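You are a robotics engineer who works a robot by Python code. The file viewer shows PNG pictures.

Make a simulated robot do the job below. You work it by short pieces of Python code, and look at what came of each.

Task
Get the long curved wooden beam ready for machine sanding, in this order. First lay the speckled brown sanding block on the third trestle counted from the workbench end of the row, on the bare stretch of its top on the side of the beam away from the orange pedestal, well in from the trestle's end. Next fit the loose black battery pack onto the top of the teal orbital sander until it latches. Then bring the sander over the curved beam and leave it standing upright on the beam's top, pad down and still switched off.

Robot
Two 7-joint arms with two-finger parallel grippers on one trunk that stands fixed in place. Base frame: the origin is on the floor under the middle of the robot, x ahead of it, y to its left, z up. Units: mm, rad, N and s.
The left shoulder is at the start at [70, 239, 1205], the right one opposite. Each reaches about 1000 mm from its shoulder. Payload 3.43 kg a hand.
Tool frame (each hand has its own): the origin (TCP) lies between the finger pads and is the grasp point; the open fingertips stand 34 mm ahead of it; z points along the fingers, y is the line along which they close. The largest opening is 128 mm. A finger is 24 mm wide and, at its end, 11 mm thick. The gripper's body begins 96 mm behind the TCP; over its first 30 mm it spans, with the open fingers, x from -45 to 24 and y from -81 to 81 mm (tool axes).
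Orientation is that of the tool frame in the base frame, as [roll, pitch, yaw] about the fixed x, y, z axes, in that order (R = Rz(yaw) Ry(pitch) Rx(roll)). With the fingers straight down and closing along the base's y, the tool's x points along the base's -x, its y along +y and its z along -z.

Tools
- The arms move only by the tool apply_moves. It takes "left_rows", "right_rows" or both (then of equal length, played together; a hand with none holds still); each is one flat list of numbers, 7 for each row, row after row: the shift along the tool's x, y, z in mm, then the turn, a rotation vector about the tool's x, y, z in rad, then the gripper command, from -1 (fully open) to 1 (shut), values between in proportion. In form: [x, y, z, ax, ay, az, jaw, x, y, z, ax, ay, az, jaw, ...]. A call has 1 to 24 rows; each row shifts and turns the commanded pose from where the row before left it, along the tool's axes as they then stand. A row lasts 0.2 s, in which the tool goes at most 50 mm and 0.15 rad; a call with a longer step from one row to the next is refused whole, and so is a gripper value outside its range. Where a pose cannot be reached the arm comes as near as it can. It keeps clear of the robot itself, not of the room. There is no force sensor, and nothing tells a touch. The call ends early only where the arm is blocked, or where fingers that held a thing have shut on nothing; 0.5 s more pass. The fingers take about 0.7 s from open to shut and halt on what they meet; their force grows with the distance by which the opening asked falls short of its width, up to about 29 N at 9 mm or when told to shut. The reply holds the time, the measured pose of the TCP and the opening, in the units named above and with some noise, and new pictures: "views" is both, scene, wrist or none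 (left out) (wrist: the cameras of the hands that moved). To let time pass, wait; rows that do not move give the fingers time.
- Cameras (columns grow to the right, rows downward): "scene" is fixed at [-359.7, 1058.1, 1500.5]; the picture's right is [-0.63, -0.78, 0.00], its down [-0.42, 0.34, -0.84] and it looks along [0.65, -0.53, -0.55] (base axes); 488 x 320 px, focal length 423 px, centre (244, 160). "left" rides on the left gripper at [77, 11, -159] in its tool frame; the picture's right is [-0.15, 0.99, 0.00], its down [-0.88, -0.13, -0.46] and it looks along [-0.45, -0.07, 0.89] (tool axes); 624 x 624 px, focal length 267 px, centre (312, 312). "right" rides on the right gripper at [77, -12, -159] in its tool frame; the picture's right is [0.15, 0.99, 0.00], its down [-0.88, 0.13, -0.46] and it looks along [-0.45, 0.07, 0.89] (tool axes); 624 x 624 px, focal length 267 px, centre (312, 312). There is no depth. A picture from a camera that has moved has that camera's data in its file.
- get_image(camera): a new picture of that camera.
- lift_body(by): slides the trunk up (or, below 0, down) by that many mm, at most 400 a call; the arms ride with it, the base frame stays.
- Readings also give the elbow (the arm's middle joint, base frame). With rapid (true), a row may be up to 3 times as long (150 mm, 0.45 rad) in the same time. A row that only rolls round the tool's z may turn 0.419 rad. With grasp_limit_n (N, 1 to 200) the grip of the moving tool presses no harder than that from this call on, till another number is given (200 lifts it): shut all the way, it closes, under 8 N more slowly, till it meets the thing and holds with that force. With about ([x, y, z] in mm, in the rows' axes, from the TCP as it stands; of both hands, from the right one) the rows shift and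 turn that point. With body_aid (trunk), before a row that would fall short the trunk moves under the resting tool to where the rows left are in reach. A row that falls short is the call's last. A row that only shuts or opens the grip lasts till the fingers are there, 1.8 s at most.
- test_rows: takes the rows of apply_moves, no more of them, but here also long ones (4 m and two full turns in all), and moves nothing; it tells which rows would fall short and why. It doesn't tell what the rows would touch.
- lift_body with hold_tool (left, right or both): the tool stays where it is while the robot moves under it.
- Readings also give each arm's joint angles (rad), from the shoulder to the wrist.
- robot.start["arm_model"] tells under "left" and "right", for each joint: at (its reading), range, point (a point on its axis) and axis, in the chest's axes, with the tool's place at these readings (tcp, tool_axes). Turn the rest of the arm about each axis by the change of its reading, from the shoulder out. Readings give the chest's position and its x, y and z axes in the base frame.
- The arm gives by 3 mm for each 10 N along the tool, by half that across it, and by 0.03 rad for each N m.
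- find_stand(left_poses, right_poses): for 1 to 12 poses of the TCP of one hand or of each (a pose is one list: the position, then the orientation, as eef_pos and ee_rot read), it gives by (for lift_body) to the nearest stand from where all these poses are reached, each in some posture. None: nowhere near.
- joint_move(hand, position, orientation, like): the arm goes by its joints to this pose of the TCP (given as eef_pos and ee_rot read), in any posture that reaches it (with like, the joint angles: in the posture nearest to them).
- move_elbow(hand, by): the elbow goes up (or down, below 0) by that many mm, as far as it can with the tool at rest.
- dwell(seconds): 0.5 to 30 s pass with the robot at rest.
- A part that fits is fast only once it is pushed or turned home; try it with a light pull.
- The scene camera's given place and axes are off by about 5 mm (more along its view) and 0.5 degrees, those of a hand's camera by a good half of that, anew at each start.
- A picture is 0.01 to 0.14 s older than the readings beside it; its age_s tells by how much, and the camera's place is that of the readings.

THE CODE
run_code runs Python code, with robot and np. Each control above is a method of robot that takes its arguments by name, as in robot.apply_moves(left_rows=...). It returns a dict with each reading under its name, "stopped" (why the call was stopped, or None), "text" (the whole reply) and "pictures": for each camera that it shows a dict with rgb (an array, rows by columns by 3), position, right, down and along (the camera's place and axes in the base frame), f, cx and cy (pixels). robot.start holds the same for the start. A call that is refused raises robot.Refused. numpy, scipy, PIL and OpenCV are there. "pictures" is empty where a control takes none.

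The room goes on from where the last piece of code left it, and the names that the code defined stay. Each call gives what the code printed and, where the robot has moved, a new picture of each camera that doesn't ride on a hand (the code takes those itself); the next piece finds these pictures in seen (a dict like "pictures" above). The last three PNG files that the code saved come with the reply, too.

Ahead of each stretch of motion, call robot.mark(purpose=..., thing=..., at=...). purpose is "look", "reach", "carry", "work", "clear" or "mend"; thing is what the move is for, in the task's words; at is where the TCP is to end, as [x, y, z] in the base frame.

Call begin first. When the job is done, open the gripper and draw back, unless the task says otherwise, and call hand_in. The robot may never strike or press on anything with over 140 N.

Request:
begin()

```text
The code runs in /workdir/runs/start0.
t: 0.0
left_eef_pos: [367.5, 567.1, 1093.0]
left_ee_rot: [-3.14, -0.002, -3.139]
left_gripper_width: 127.9
left_joint angles: [0.335, 2.056, -0.394, 2.065, 1.969, -1.344, 0.272]
left_elbow: [34.5, 621.6, 1394.3]
right_eef_pos: [600.5, 49.6, 1099.3]
right_ee_rot: [-3.14, -0.001, 3.141]
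right_gripper_width: 127.8
right_joint angles: [1.887, 0.145, -1.674, 1.471, -1.257, 1.546, -1.834]
right_elbow: [476.8, -269.6, 1336.4]
trunk travel left (down, up): [-686.0, 254.0]
chest position: [4.3, 2.8, 1205.6]
chest axes: [[1.0, 0.0004, -0.0032], [-0.0004, 1.0, -0.0021], [0.0032, 0.0021, 1.0]]
at 0 s; pictures: scene
```

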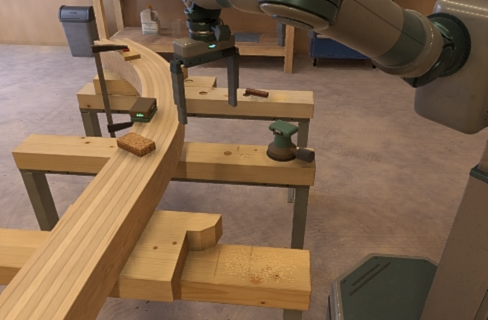

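```python
from PIL import Image
import json
print({k:v for k,v in robot.start.items() if k not in('pictures',)})
P={}
for c in ['scene','left','right']:
    r=robot.get_image(camera=c)
    p=r['pictures'][c]; P[c]=p
    print(c,{k:v for k,v in p.items() if k!='rgb'})
    im=Image.fromarray(p['rgb'])
    s=3 if c=='scene' else 2
    im.resize((im.width*s,im.height*s),Image.LANCZOS).save(c+'0.png')
```

```text
{'stopped': None, 'text': 't: 0.0\nleft_eef_pos: [367.5, 567.1, 1093.0]\nleft_ee_rot: [-3.14, -0.002, -3.139]\nleft_gripper_width: 127.9\nleft_joint angles: [0.335, 2.056, -0.394, 2.065, 1.969, -1.344, 0.272]\nleft_elbow: [34.5, 621.6, 1394.3]\nright_eef_pos: [600.5, 49.6, 1099.3]\nright_ee_rot: [-3.14, -0.001, 3.141]\nright_gripper_width: 127.8\nright_joint angles: [1.887, 0.145, -1.674, 1.471, -1.257, 1.546, -1.834]\nright_elbow: [476.8, -269.6, 1336.4]\ntrunk travel left (down, up): [-686.0, 254.0]\nchest position: [4.3, 2.8, 1205.6]\nchest axes: [[1.0, 0.0004, -0.0032], [-0.0004, 1.0, -0.0021], [0.0032, 0.0021, 1.0]]', 't': 0.0, 'left_eef_pos': [367.5, 567.1, 1093.0], 'left_ee_rot': [-3.14, -0.002, -3.139], 'left_gripper_width': 127.9, 'left_joint angles': [0.335, 2.056, -0.394, 2.065, 1.969, -1.344, 0.272], 'left_elbow': [34.5, 621.6, 1394.3], 'right_eef_pos': [600.5, 49.6, 1099.3], 'right_ee_rot': [-3.14, -0.001, 3.141], 'right_gripper_width': 127.8, 'right_joint angles': [1.887, 0.145, -1.674, 1.471, -1.257, 1.546, -1.834], 'right_elbow': [476.8, -269.6, 1336.4], 'trunk travel left (down, up)': [-686.0, 254.0], 'chest position': [4.3, 2.8, 1205.6], 'chest axes': [[1.0, 0.0004, -0.0032], [-0.0004, 1.0, -0.0021], [0.0032, 0.0021, 1.0]], 'arm_model': {'left': {'at': [0.3358, 2.056, -0.3941, 2.06507, 1.96925, -1.34373, 0.27279], 'range': [[-1.15192, 2.96706], [-0.40143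, 2.56563], [-2.56563, 2.56563], [0.03491, 2.51327], [-2.86234, 2.86234], [-2.00713, 2.00713], [-3.00197, 3.00197]], 'point': [[66.2, 160.7, 0.9], [66.2, 236.9, 1.1], [46.2, 350.4, 57.8], [31.8, 621.3, 189.9], [143.8, 621.3, 178.6], [358.9, 561.4, 128.0], [359.2, 561.6, 73.0]], 'axis': [[0.0, -1.0, -0.0021], [0.9431, -0.0007, 0.3326], [0.1551, -0.8837, -0.4417], [-0.0905, 0.4325, -0.8971], [-0.9396, 0.2616, 0.2209], [-0.2692, -0.9631, -0.0046], [-0.0053, -0.0033, 1.0]], 'slides': [False, False, False, False, False, False, False], 'tcp': [360.1, 562.2, -108.0], 'tool_axes': [[-1.0, -0.0002, -0.0053], [-0.0002, 1.0, 0.0033], [0.0053, 0.0033, -1.0]]}, 'right': {'at': [1.886, 0.14556, -1.67342, 1.47131, -1.25751, 1.54706, -1.83521], 'range': [[-1.15192, 2.96706], [-0.40143, 2.56563], [-2.56563, 2.56563], [0.03491, 2.51327], [-2.86234, 2.86234], [-2.00713, 2.00713], [-3.00197, 3.00197]], 'point': [[66.2, -165.8, 0.2], [66.2, -242.0, 0.1], [186.9, -260.7, 39.8], [474.3, -272.3, 131.0], [532.4, -176.3, 139.2], [592.3, 44.6, 134.8], [592.6, 44.8, 79.8]], 'axis': [[0.0, -1.0, -0.0021], [0.3131, 0.002, -0.9497], [0.9397, -0.1457, 0.3095], [-0.2973, 0.0994, 0.9496], [0.2615, 0.965, -0.0191], [-0.9652, 0.2615, -0.005], [0.006, 0.0031, -1.0]], 'slides': [False, False, False, False, False, False, False], 'tcp': [593.7, 45.4, -101.2], 'tool_axes': [[-1.0, 0.0002, -0.006], [0.0002, 1.0, 0.0031], [0.006, 0.0031, -1.0]]}}}
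scene {'position': array([-359.7, 1058.1, 1500.5]), 'right': array([-0.6285, -0.7778,  0.    ]), 'down': array([-0.4246,  0.3431, -0.8379]), 'along': array([ 0.6517, -0.5266, -0.5458]), 'f': 422.8, 'cx': 244.0, 'cy': 160.0, 'age_s': 0.064}
left {'position': array([ 289.2,  578.1, 1250.3]), 'right': array([1.442e-01, 9.895e-01, 1.000e-04]), 'down': array([ 0.8811, -0.1285,  0.4551]), 'along': array([ 0.4503, -0.0656, -0.8904]), 'f': 267.1, 'cx': 312.0, 'cy': 312.0, 'age_s': 0.029}
right {'position': array([ 522.9,   39.9, 1258.4]), 'right': array([-0.1468,  0.9892, -0.0015]), 'down': array([0.8815, 0.1315, 0.4536]), 'along': array([ 0.4489,  0.0652, -0.8913]), 'f': 267.1, 'cx': 312.0, 'cy': 312.0, 'age_s': 0.022}
at 0 s; pictures: scene0.png, left0.png, right0.png
```

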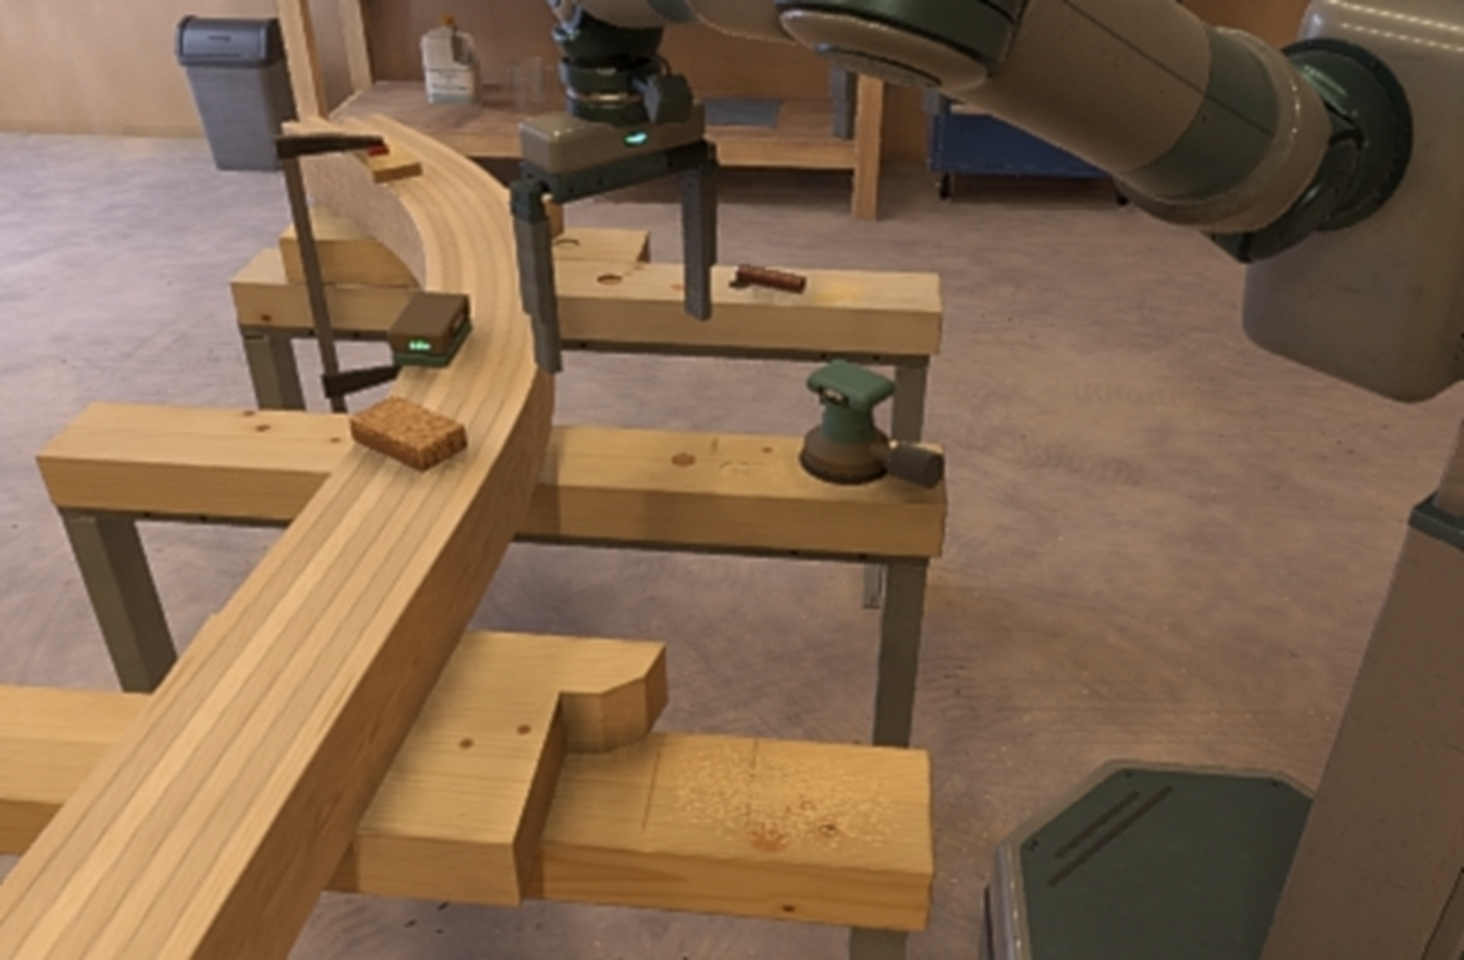

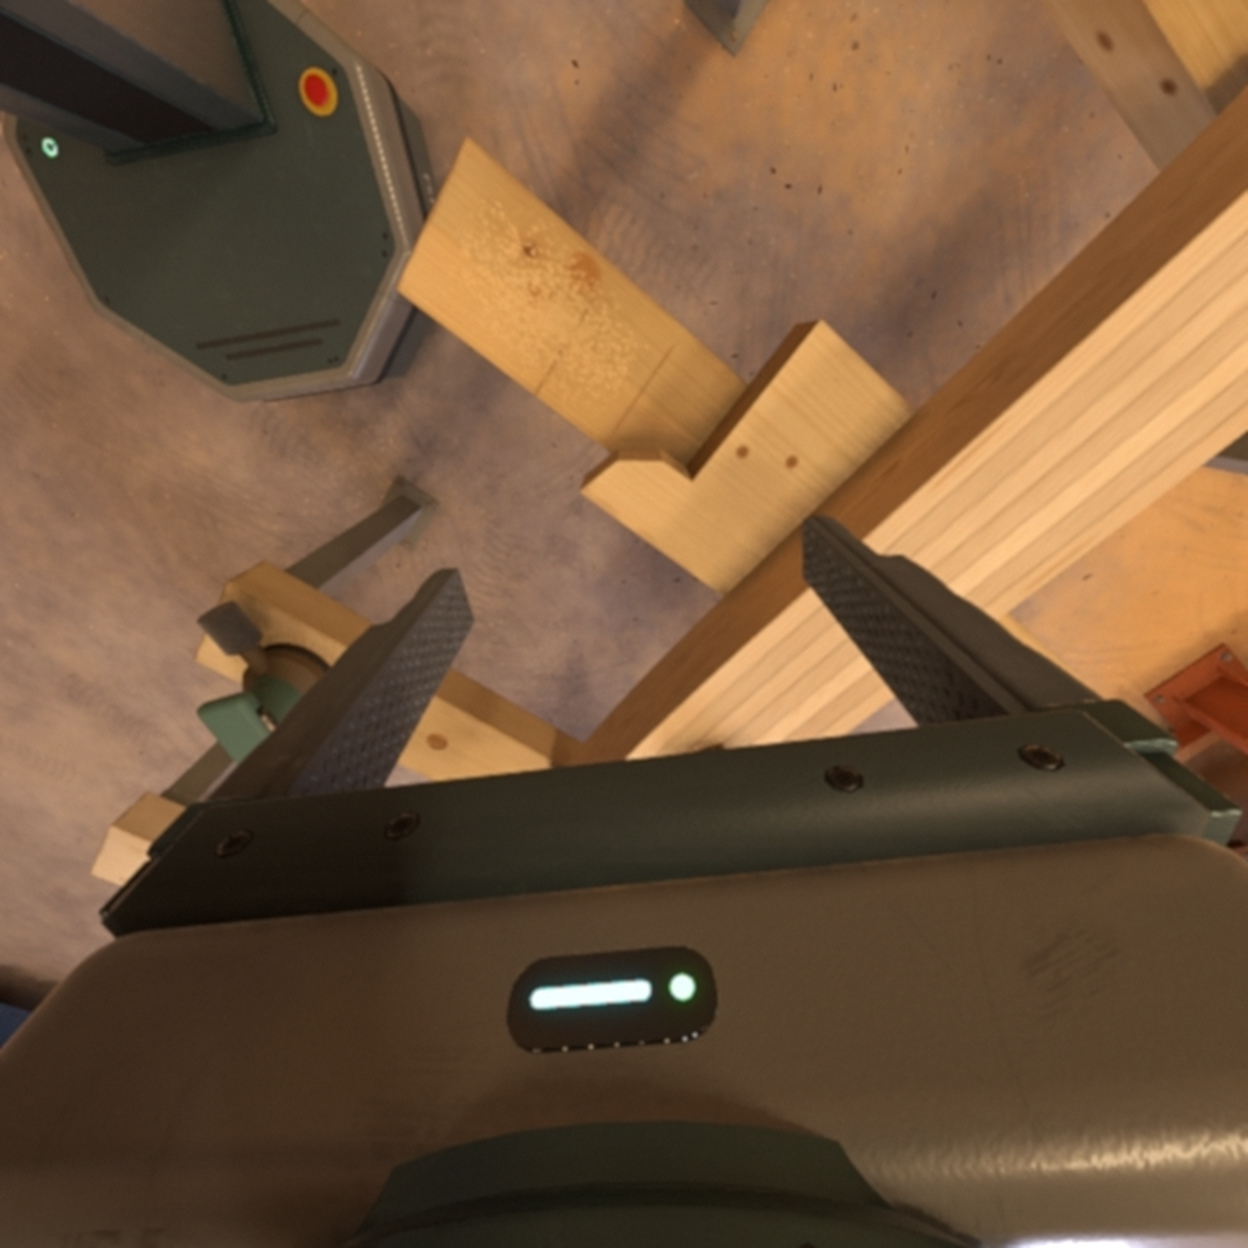

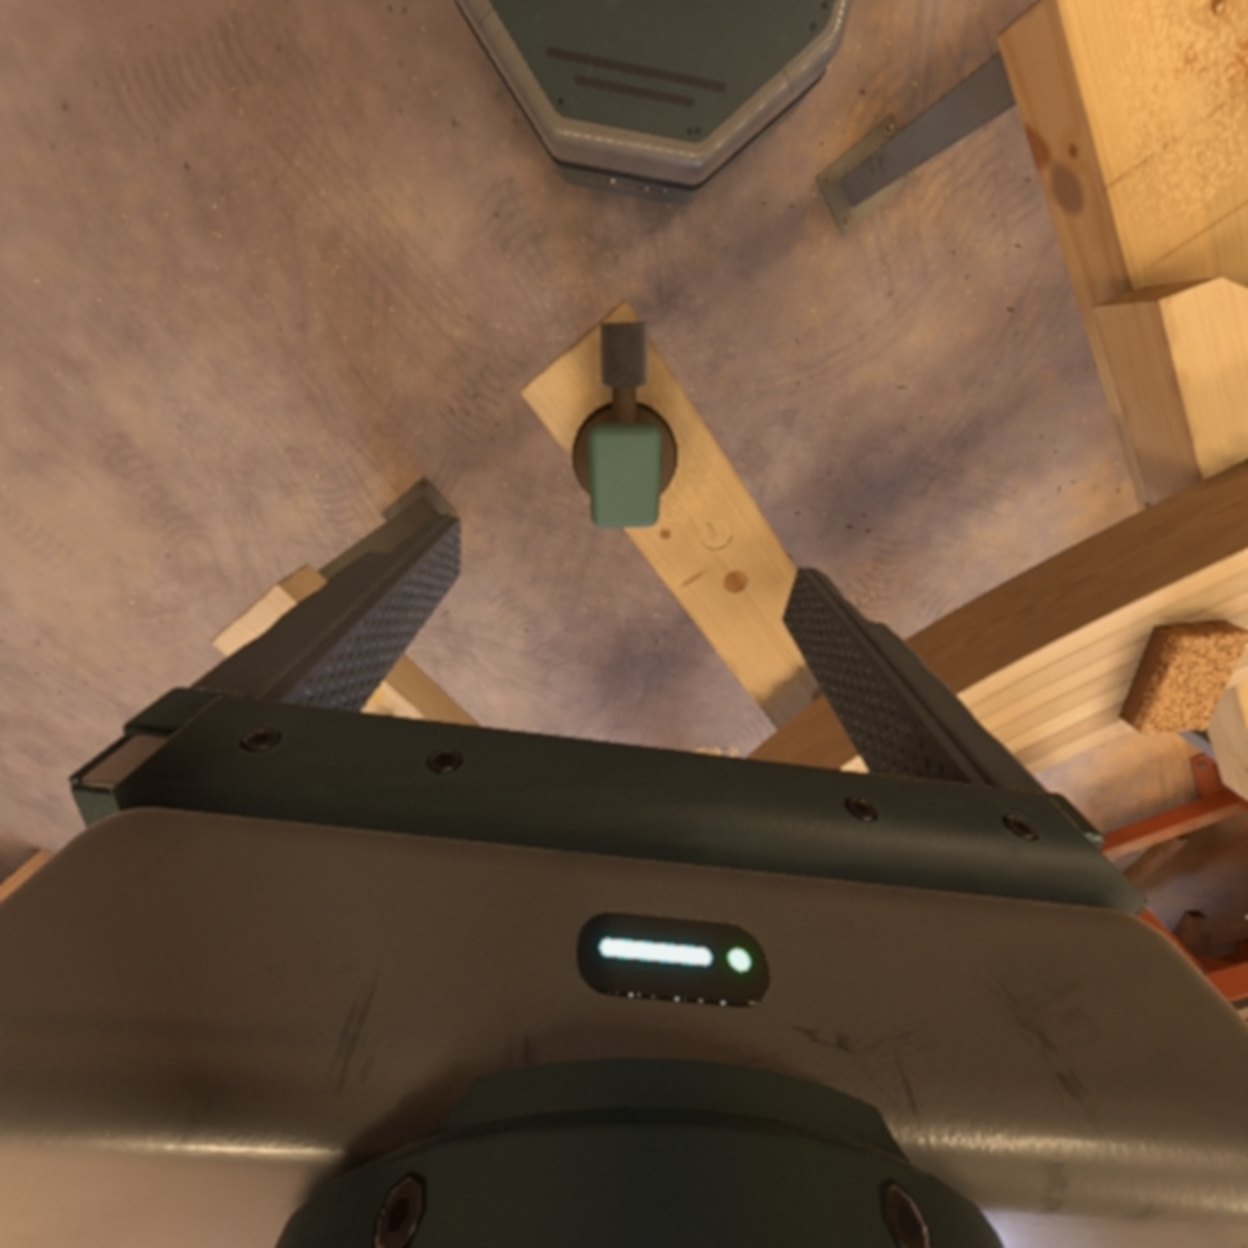

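```python
def crop(p,box,s,name):
    im=Image.fromarray(p['rgb'] if isinstance(p,dict) else p).crop(box)
    im.resize((im.width*s,im.height*s),Image.BICUBIC).save(name)
def avg(cam,n=8):
    ps=[robot.get_image(camera=cam)['pictures'][cam] for i in range(n)]
    p=dict(ps[-1]); p['rgb']=np.mean([q['rgb'].astype(float) for q in ps],0).round().astype(np.uint8)
    for k in ['position','right','down','along']: p[k]=np.mean([q[k] for q in ps],0)
    return p
S0=avg('scene'); L0=avg('left',4); R0=avg('right',4)
crop(S0,(60,0,330,130),6,'a.png')
crop(S0,(100,85,190,170),12,'b.png')
crop(S0,(250,105,330,185),12,'c.png')
```

```text
at 0 s; pictures: a.png, b.png, c.png
```

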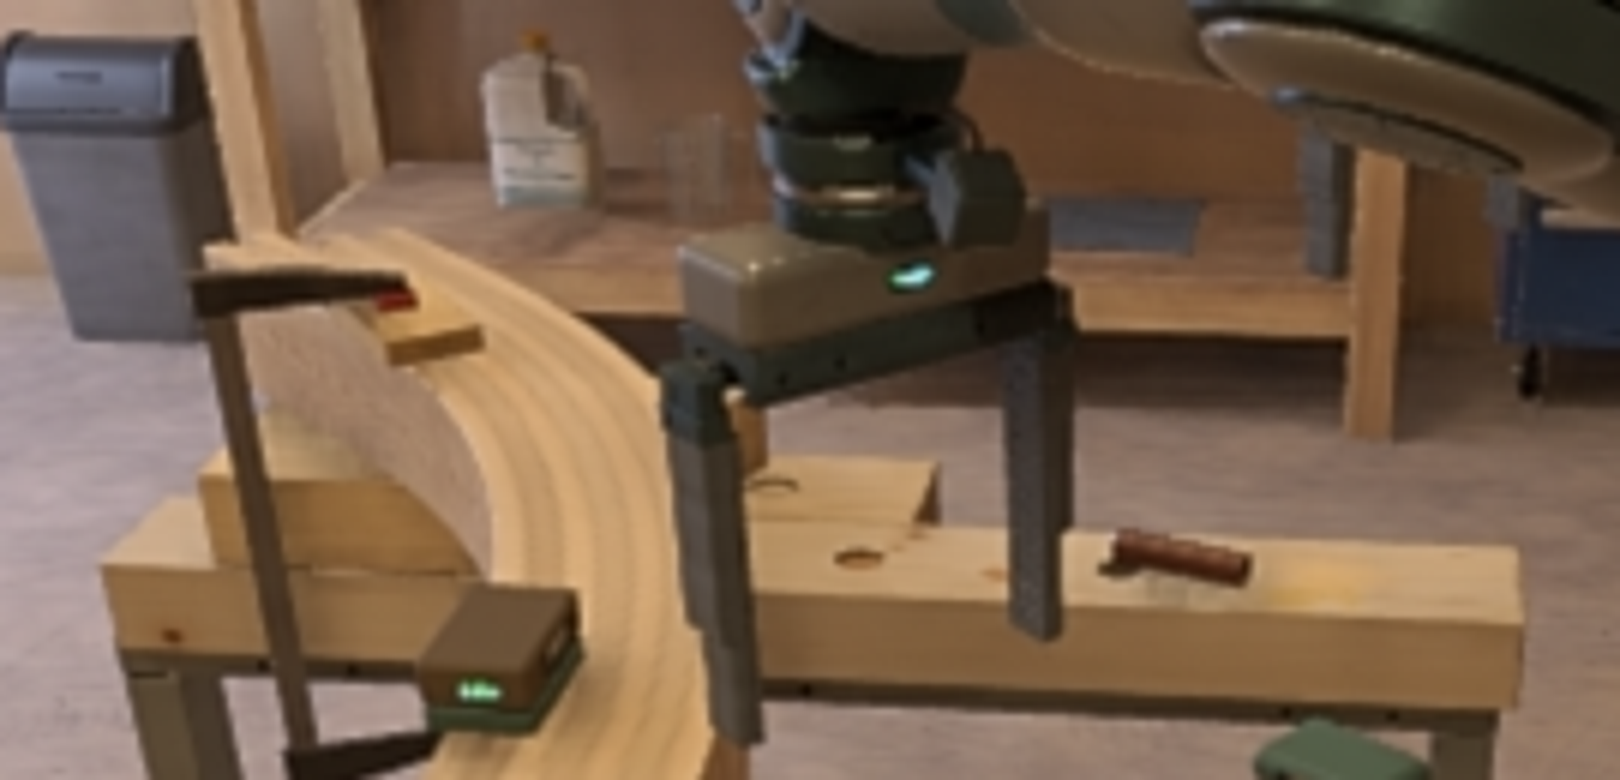

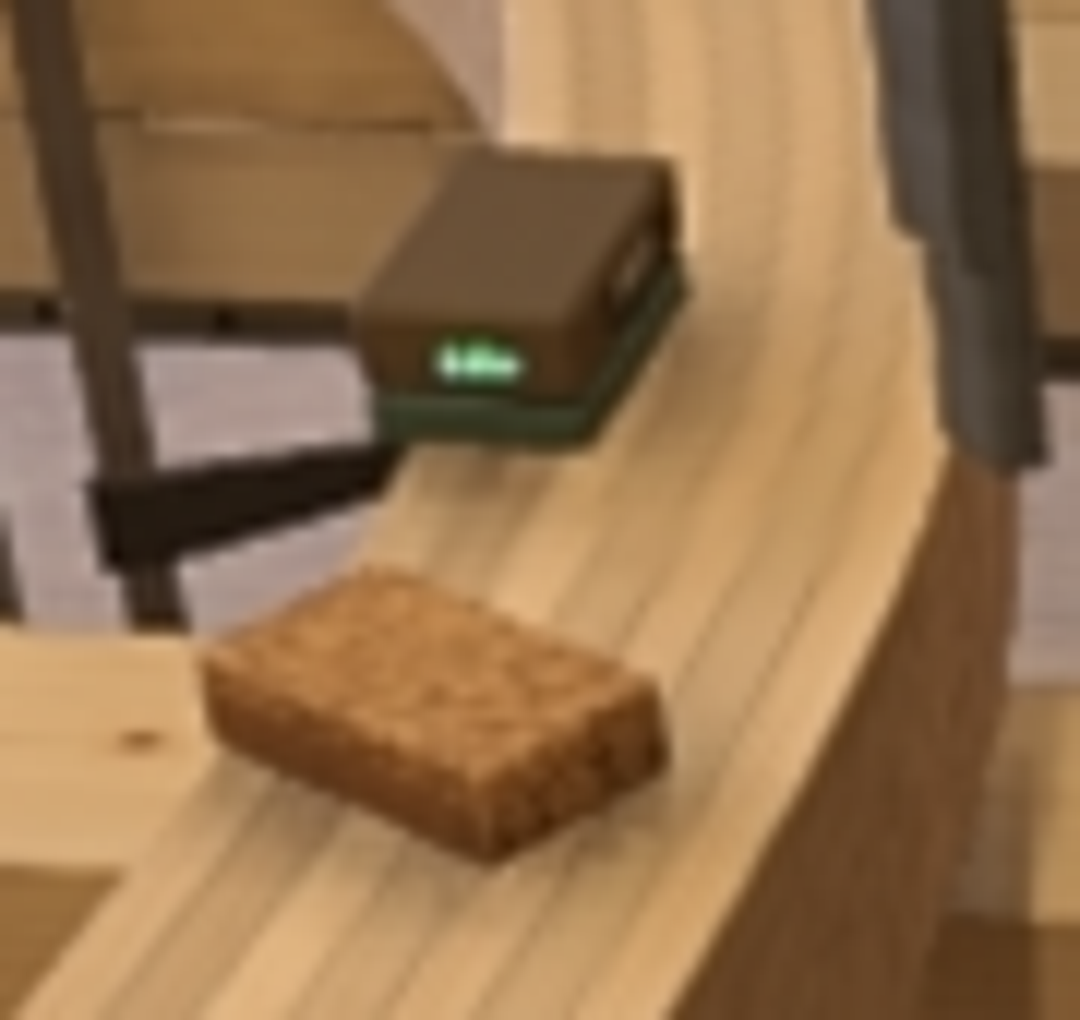

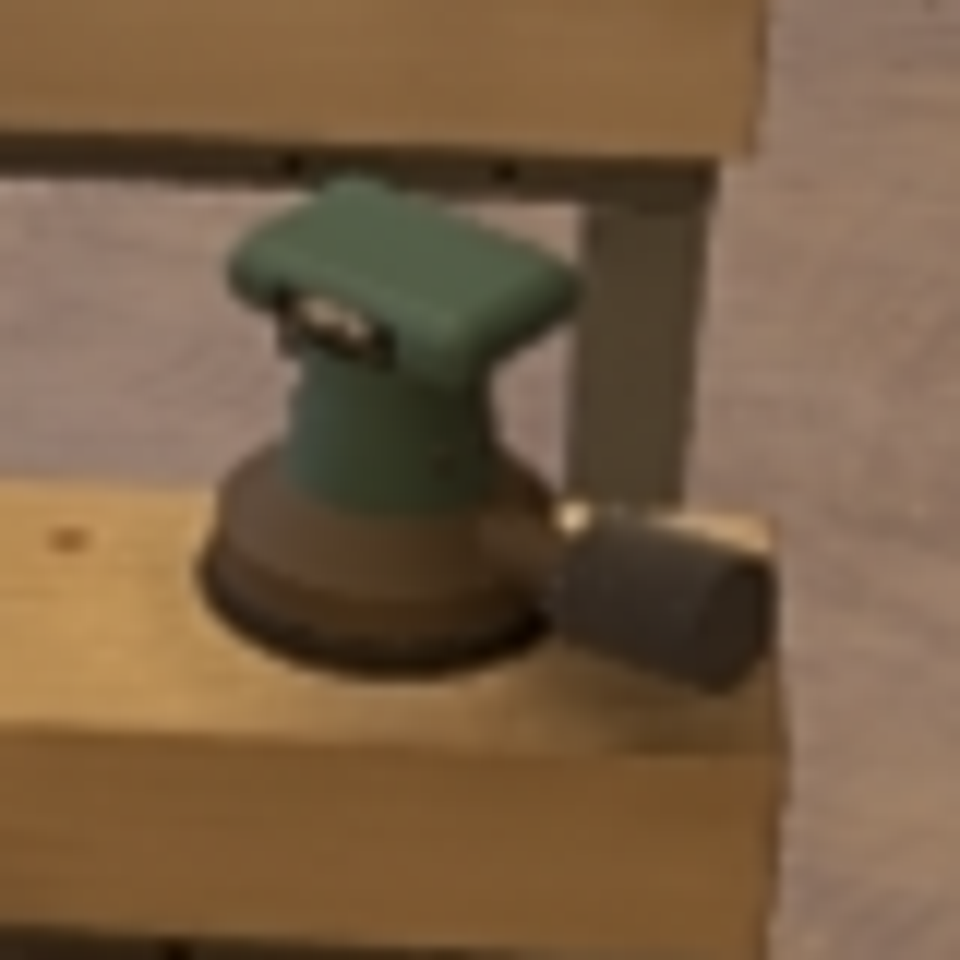

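```python
from scipy.spatial.transform import Rotation as Rot
np.set_printoptions(precision=1,suppress=True)
def ray(p,u,v):
    d=p['along']+p['right']*(u-p['cx'])/p['f']+p['down']*(v-p['cy'])/p['f']
    return np.array(p['position'],float),d/np.linalg.norm(d)
def onz(p,u,v,z):
    o,d=ray(p,u,v); return o+d*(z-o[2])/d[2]
def tri(*obs):
    A=np.zeros((3,3));b=np.zeros(3);rs=[]
    for p,u,v in obs:
        o,d=ray(p,u,v);M=np.eye(3)-np.outer(d,d);A+=M;b+=M@o;rs.append((o,M))
    x=np.linalg.solve(A,b)
    return x,[round(float(np.linalg.norm(M@(x-o))),1) for o,M in rs]
def proj(p,X):
    d=np.array(X,float)-p['position']; z=d@p['along']
    return np.stack([p['cx']+p['f']*(d@p['right'])/z,p['cy']+p['f']*(d@p['down'])/z],-1)
print('near trestle',tri((S0,928/3,752/3),(L0,397/2,288/2)),tri((S0,932/3,877/3),(L0,468/2,138/2)))
print('mid',tri((S0,943/3,445/3),(R0,523/2,391/2)),tri((S0,946/3,503/3),(R0,628/2,301/2)))
print('knot mid',tri((S0,683/3,459/3),(R0,736/2,581/2),(L0,437/2,742/2)))
print('cradle dowels',tri((S0,524/3,729/3),(L0,742/2,452/2)),tri((S0,466/3,743/3),(L0,791/2,462/2)))
print('cradle corner',tri((S0,514/3,845/3),(L0,820/2,320/2)),tri((S0,665/3,644/3),(L0,582/2,490/2)),tri((S0,560/3,692/3),(L0,692/2,478/2)))
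crop(R0,(540,290,624,390),10,'a.png')
crop(R0,(250,140,380,280),8,'b.png')
crop(L0,(80,270,200,400),8,'c.png')
```

```text
near trestle (array([201.5, 362.6, 621.7]), [1.1, 1.1]) (array([ 98.9, 463.9, 616.6]), [1.4, 1.4])
mid (array([578.7, -63.3, 621.2]), [2.5, 2.5]) (array([478.7,  38.1, 624.1]), [2.9, 2.9])
knot mid (array([766.8, 224.4, 617.3]), [5.5, 4.9, 1.1])
cradle dowels (array([395.9, 682.8, 699.4]), [1.9, 1.9]) (array([413. , 731.3, 699. ]), [2.1, 2.1])
cradle corner (array([290.6, 757.2, 697. ]), [0.8, 0.8]) (array([409. , 518.3, 701.5]), [1.2, 1.2]) (array([414.5, 632. , 700.7]), [2.9, 2.9])
at 0 s; pictures: a.png, b.png, c.png
```

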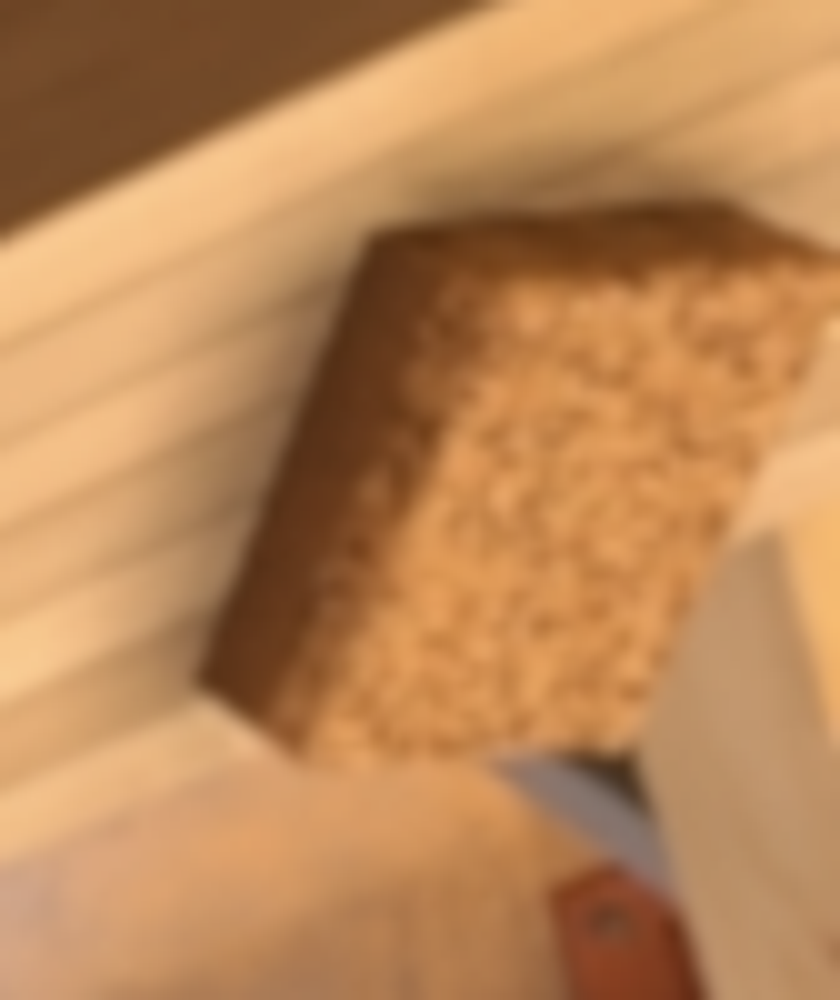

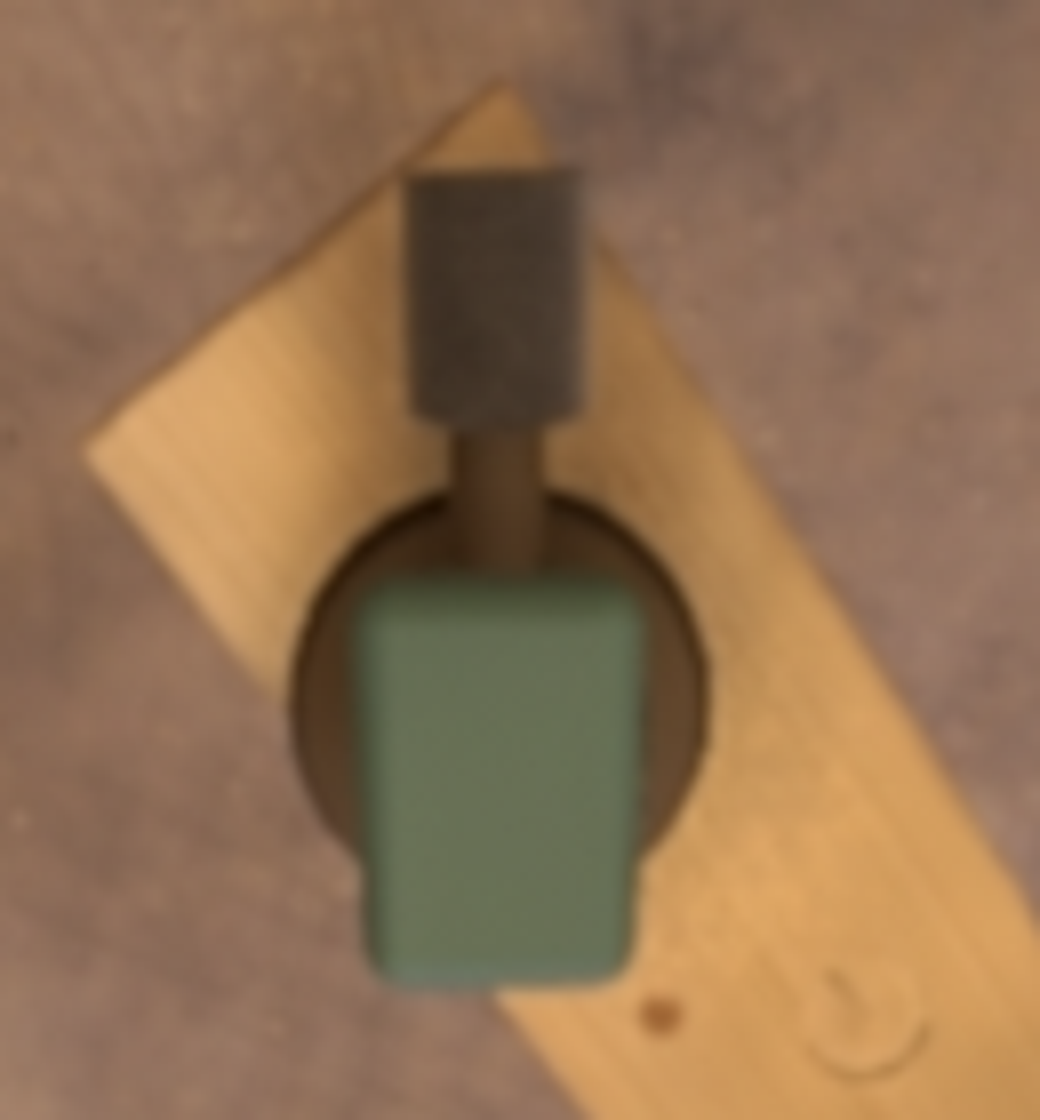

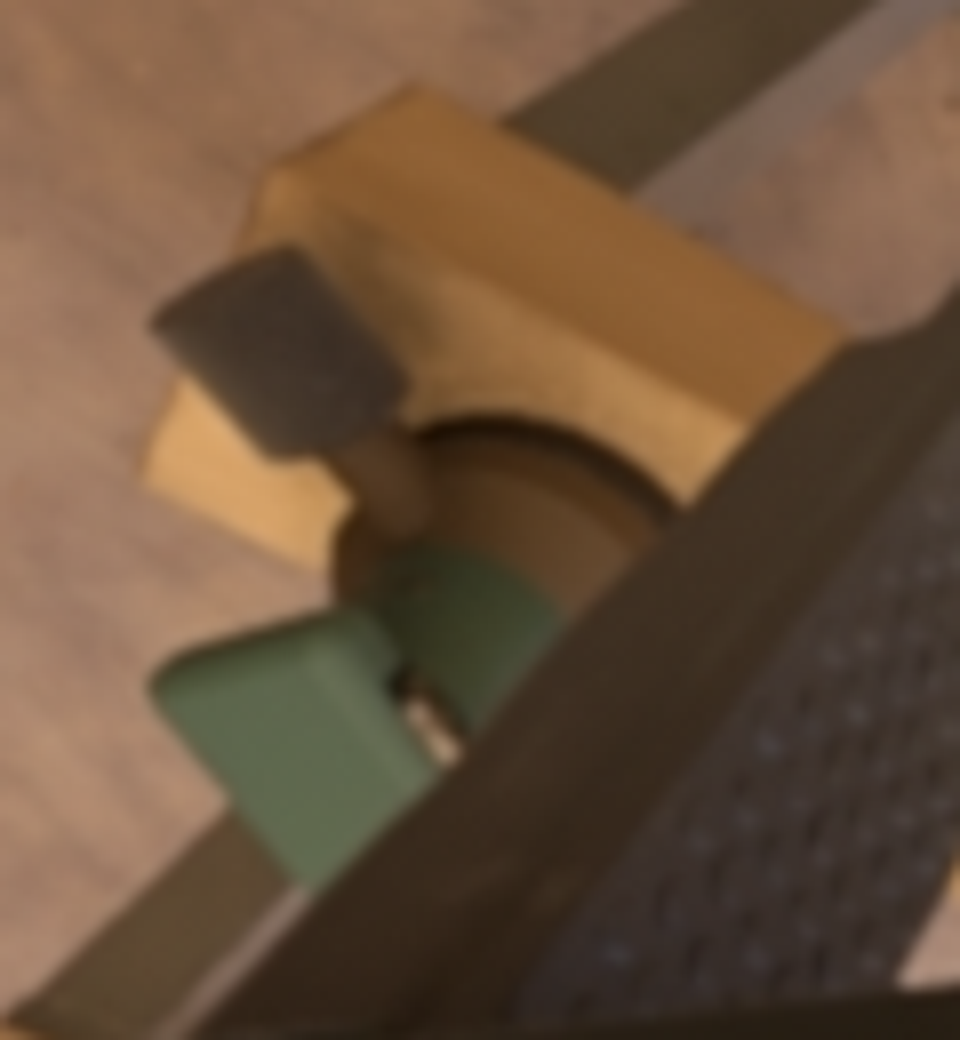

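```python
def plan(p,z,x0,x1,y0,y1,res,name=None,grid=100):
    import cv2
    # picture: up = +x, left = +y
    xs=np.arange(x1,x0,-res);ys=np.arange(y1,y0,-res)
    X,Y=np.meshgrid(xs,ys,indexing='ij')
    Pn=np.stack([X,Y,np.full_like(X,z,dtype=float)],-1)
    uv=proj(p,Pn)-0.5
    uv[((Pn-p['position'])@p['along'])<1]=-10
    im=cv2.remap(p['rgb'],uv[...,0].astype(np.float32),uv[...,1].astype(np.float32),cv2.INTER_CUBIC)
    if grid:
        for gx in range(int(np.ceil(x0/grid))*grid,int(x1),grid):
            cv2.putText(im,str(gx),(2,int((x1-gx)/res)+4),0,0.4,(255,255,255),1)
            for gy in range(int(np.ceil(y0/grid))*grid,int(y1),grid):
                cv2.drawMarker(im,(int(round((y1-gy)/res)),int(round((x1-gx)/res))),(0,255,255),cv2.MARKER_CROSS,5,1)
        for gy in range(int(np.ceil(y0/grid))*grid,int(y1),grid):
            cv2.putText(im,str(gy),(int((y1-gy)/res)-12,12),0,0.4,(255,255,255),1)
    if name: Image.fromarray(im).save(name)
    return im
plan(S0,620,-300,2300,-1300,1400,2.2,'a.png',200)
plan(L0,620,-800,1400,-600,1900,2.2,'b.png',200)
sb=lambda x,y:(S0,100+x/12,85+y/12)
ra=lambda x,y:(R0,540+x/10,290+y/10)
print('block bottom corners',tri(sb(490,868),ra(725,200)),tri(sb(672,765),ra(370,235)))
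print('block top',tri(sb(655,682),ra(490,285)),tri(sb(375,565),ra(305,765)))
print('far trestle',onz(S0,940/3,275/3,620),onz(S0,941/3,312/3,620),onz(S0,232/3,283/3,620), onz(S0,650/3,231/3,620))
print('mid far end',onz(S0,38/3,458/3,620),onz(S0,88/3,403/3,620))
print('bench leg',onz(S0,866/3,219/3,0))
```

```text
block bottom corners (array([662.6, 627.4, 813.5]), [2.6, 2.6]) (array([679.3, 567.1, 812.7]), [2.4, 2.4])
block top (array([678.5, 568.1, 836.8]), [4.1, 4.1]) (array([782. , 596.1, 836.8]), [2.6, 2.6])
far trestle [ 964.7 -464.4  620. ] [ 864.2 -359.8  620. ] [1685.3  479.2  620. ] [1431.5 -197.3  620. ]
mid far end [1302.5  880.8  620. ] [1413.2  786.8  620. ]
bench leg [ 2343.5 -1672.1     0. ]
at 0 s; pictures: a.png, b.png
```

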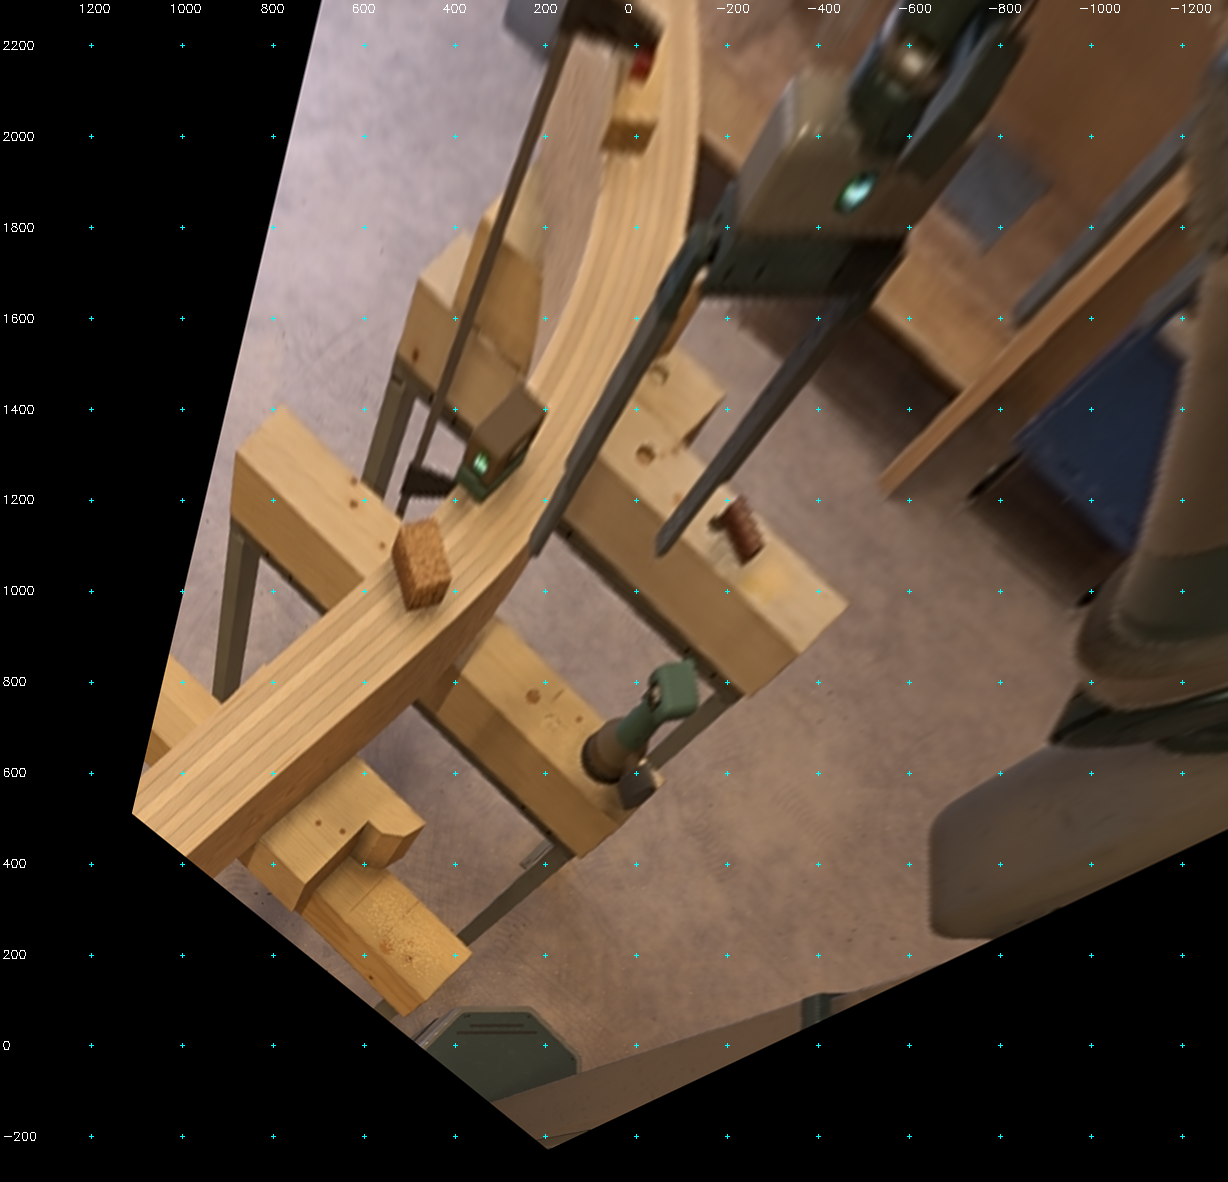

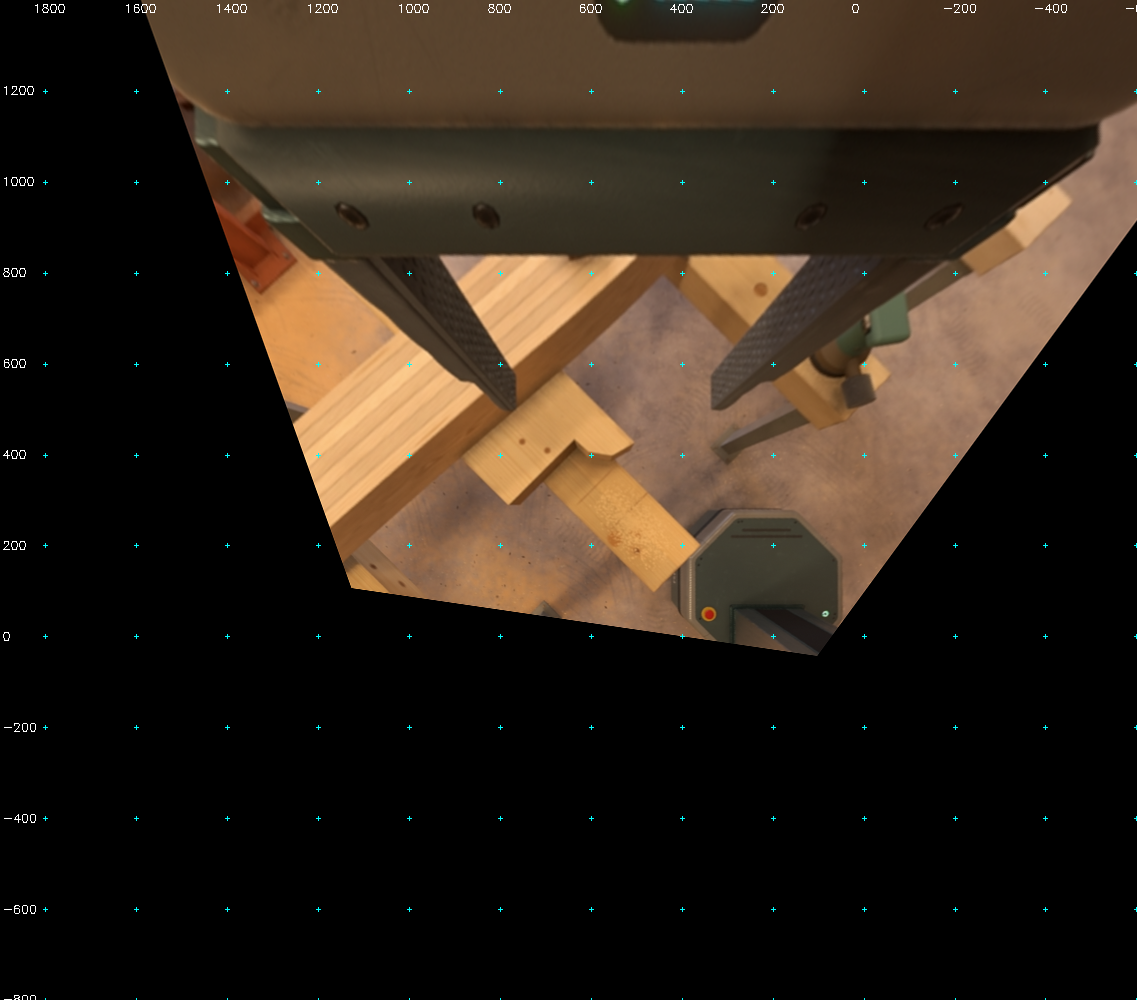

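```python
print('block top z838',[onz(*sb(x,y),838) for x,y in [(200,660),(375,565),(655,682),(480,785)]])
print('block bottom z811',[onz(*sb(x,y),811) for x,y in [(215,745),(490,868),(672,765)]])
print('bat bottom',[onz(*sb(x,y),811) for x,y in [(378,440),(590,452),(690,295)]])
for z in (850,860): print('bat top',z,[onz(*sb(x,y),z) for x,y in [(355,312),(575,322),(675,157),(468,148)]])
sc=lambda x,y:(S0,250+x/12,105+y/12)
rb=lambda x,y:(R0,250+x/8,140+y/8)
lc=lambda x,y:(L0,80+x/8,270+y/8)
print('sander top ctr',tri(sc(403,248),rb(502,790)))
print('sander corners',tri(sc(460,325),rb(630,605),lc(315,650)),tri(sc(570,272),rb(375,605),lc(160,690)))
print('pad',[onz(*rb(x,y),628) for x,y in [(292,705),(712,705),(502,483)]])
print('cap',[onz(*rb(x,y),765) for x,y in [(355,610),(650,610),(368,960),(636,960),(502,578),(502,992)]])
print('bag',[onz(*rb(x,y),660) for x,y in [(405,175),(585,170),(410,410),(585,410)]])
plan(S0,811,200,1500,-100,1100,1.1,'a.png',100)
def Rdown(h):  # heading in degrees: direction of the tool's -x
    return Rot.from_euler('z',h,degrees=True)*Rot.from_matrix(np.diag([-1.,1,-1]))
def pose6(p,R): return [float(v) for v in p]+[float(v) for v in R.as_euler('xyz')]
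print(robot.find_stand(left_poses=[pose6([722,612,850],Rdown(15)),pose6([276,542,659],Rdown(45)),pose6([880,470,860],Rdown(-40)),pose6([625,58,815],Rdown(8))])['text'])
```

```text
block top z838 [array([767.3, 654.2, 838. ]), array([784.8, 596.4, 838. ]), array([683.6, 568.4, 838. ]), array([666.4, 626.7, 838. ])]
block bottom z811 [array([769.7, 653.7, 811. ]), array([670.7, 625.7, 811. ]), array([685.8, 565.7, 811. ])]
bat bottom [array([898.6, 543.4, 811. ]), array([853.5, 499.2, 811. ]), array([925.2, 426.6, 811. ])]
bat top 850 [array([903. , 542.2, 850. ]), array([857.8, 496.3, 850. ]), array([938.4, 419.4, 850. ]), array([983.7, 465.2, 850. ])]
bat top 860 [array([883.6, 550.1, 860. ]), array([839.1, 504.9, 860. ]), array([918.5, 429.2, 860. ]), array([963.1, 474.3, 860. ])]
sander top ctr (array([632.2,  59.3, 741.3]), [5.0, 5.0])
sander corners (array([585.2,  81.9, 740.8]), [4.3, 3.8, 2.0]) (array([595. ,  24. , 735.2]), [4.4, 4.4, 2.0])
pad [array([636.4,  -3.1, 628. ]), array([618.8, 115.4, 628. ]), array([569.6,  47.5, 628. ])]
cap [array([589.7,  17.8, 765. ]), array([580.2,  81.7, 765. ]), array([667.,  30., 765.]), array([657.7,  92.5, 765. ]), array([578.4,  48.7, 765. ]), array([670. ,  62.4, 765. ])]
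bag [array([501.9,  13.4, 660. ]), array([494.4,  56.7, 660. ]), array([553.6,  21.3, 660. ]), array([547.1,  65.5, 660. ])]
by: None
at 0 s; pictures: scene, a.png
```

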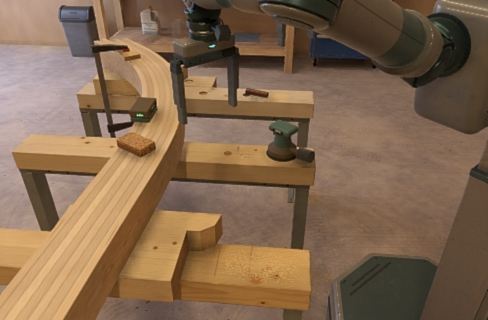

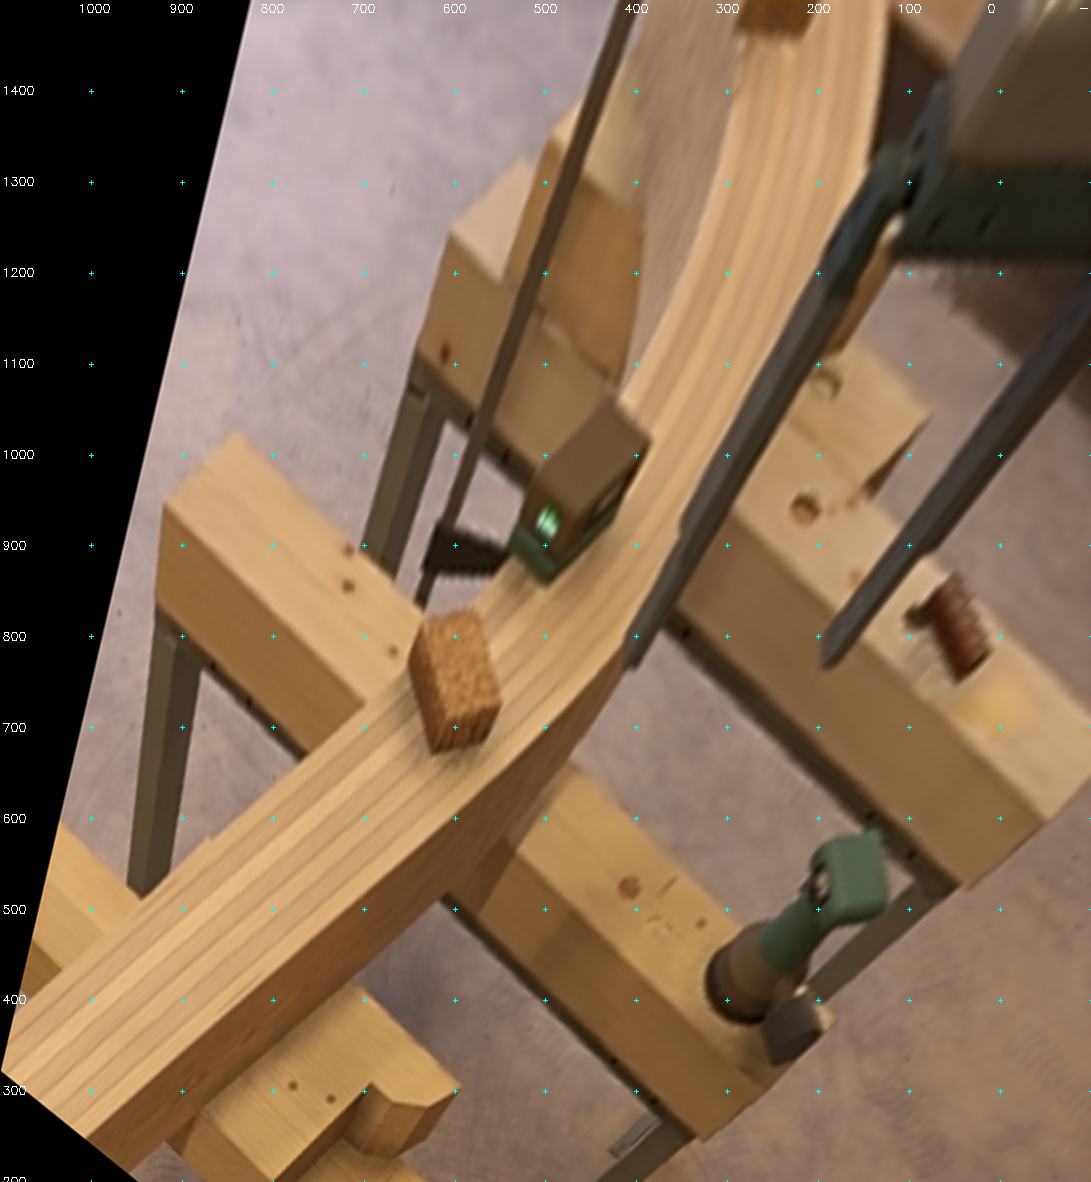

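```python
for nm,p,h in [('block',[722,612,850],15),('block up',[722,612,950],15),('place',[276,542,659],45),('bat',[880,470,860],-43),('bat',[850,500,860],-43),('bat',[915,485,860],-43),('sander',[625,58,800],8)]:
    print(nm,p,robot.find_stand(left_poses=[pose6(p,Rdown(h))])['text'])
AM=robot.start['arm_model']
def fk(hand,q,chest=None,full=False):
    m=AM[hand]
    R=np.eye(3);t=np.zeros(3);pts=[]
    for i in range(7):
        a=np.array(m['axis'][i],float);a/=np.linalg.norm(a);pt=np.array(m['point'][i],float)
        pts.append(R@pt+t)
        Ri=Rot.from_rotvec(a*(q[i]-m['at'][i])).as_matrix()
        t=R@(pt-Ri@pt)+t;R=R@Ri
    c=np.array(chest if chest is not None else robot.start['chest position']);C=np.array(robot.start['chest axes']).T
    p=C@(R@np.array(m['tcp'])+t)+c;Rt=C@R@np.array(m['tool_axes']).T
    if full: return p,Rot.from_matrix(Rt),[C@x+c for x in pts]
    return p,Rot.from_matrix(Rt)
from scipy.optimize import least_squares
def ik(hand,p,R,q0,chest=None):
    rg=np.array(AM[hand]['range'])
    def f(q):
        pp,RR=fk(hand,q,chest)
        return np.r_[pp-p,300*(RR*R.inv()).as_rotvec(),0.5*(q-q0)]
    s=least_squares(f,np.clip(q0,rg[:,0]+.03,rg[:,1]-.03),bounds=(rg[:,0]+.02,rg[:,1]-.02))
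    return s.x,np.linalg.norm(s.fun[:6])
q0=np.array(robot.start['left_joint angles'])
print(fk('left',q0)[0])
for nm,p,h in [('block',[722,612,850],15),('place',[276,542,659],45),('bat',[880,470,860],-43),('bat',[915,485,860],-43),('sander',[625,58,800],8)]:
    for dz in (0,-100):
        q,e=ik('left',np.array(p),Rdown(h),q0,[4.3,2.8,1205.6+dz]);print(nm,dz,np.round(q,2).tolist(),round(e,1))
```

```text
block [722, 612, 850] by: None
block up [722, 612, 950] by: None
place [276, 542, 659] by: 0.0
bat [880, 470, 860] by: None
bat [850, 500, 860] by: None
bat [915, 485, 860] by: None
sander [625, 58, 800] by: 0.0
[ 363.7  565.  1095.1]
block 0 [1.27, 0.69, -1.06, 0.46, 1.18, -1.51, -0.02] 0.0
block -100 [-1.13, 2.55, 0.06, 0.9, 2.8, -1.02, -0.1] 26.6
place 0 [-0.21, 1.48, -0.72, 1.98, 0.98, -0.8, 1.47] 0.0
place -100 [0.11, 1.72, -0.98, 2.17, 1.12, -0.78, 1.49] 0.0
bat 0 [-1.13, 2.55, 0.37, 1.19, 2.38, -0.71, -0.65] 158.6
bat -100 [-1.13, 2.55, 0.52, 1.03, 2.33, -0.94, -0.67] 122.4
bat 0 [-1.13, 2.55, 0.36, 1.15, 2.4, -0.69, -0.68] 185.3
bat -100 [-1.13, 2.55, 0.5, 1.0, 2.34, -0.91, -0.7] 150.3
sander 0 [-1.13, 2.55, 0.71, 2.01, 1.64, -0.63, 1.39] 183.2
sander -100 [-1.13, 2.55, 0.89, 1.97, 1.74, -0.83, 1.35] 134.7
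at 0 s; pictures: scene
```

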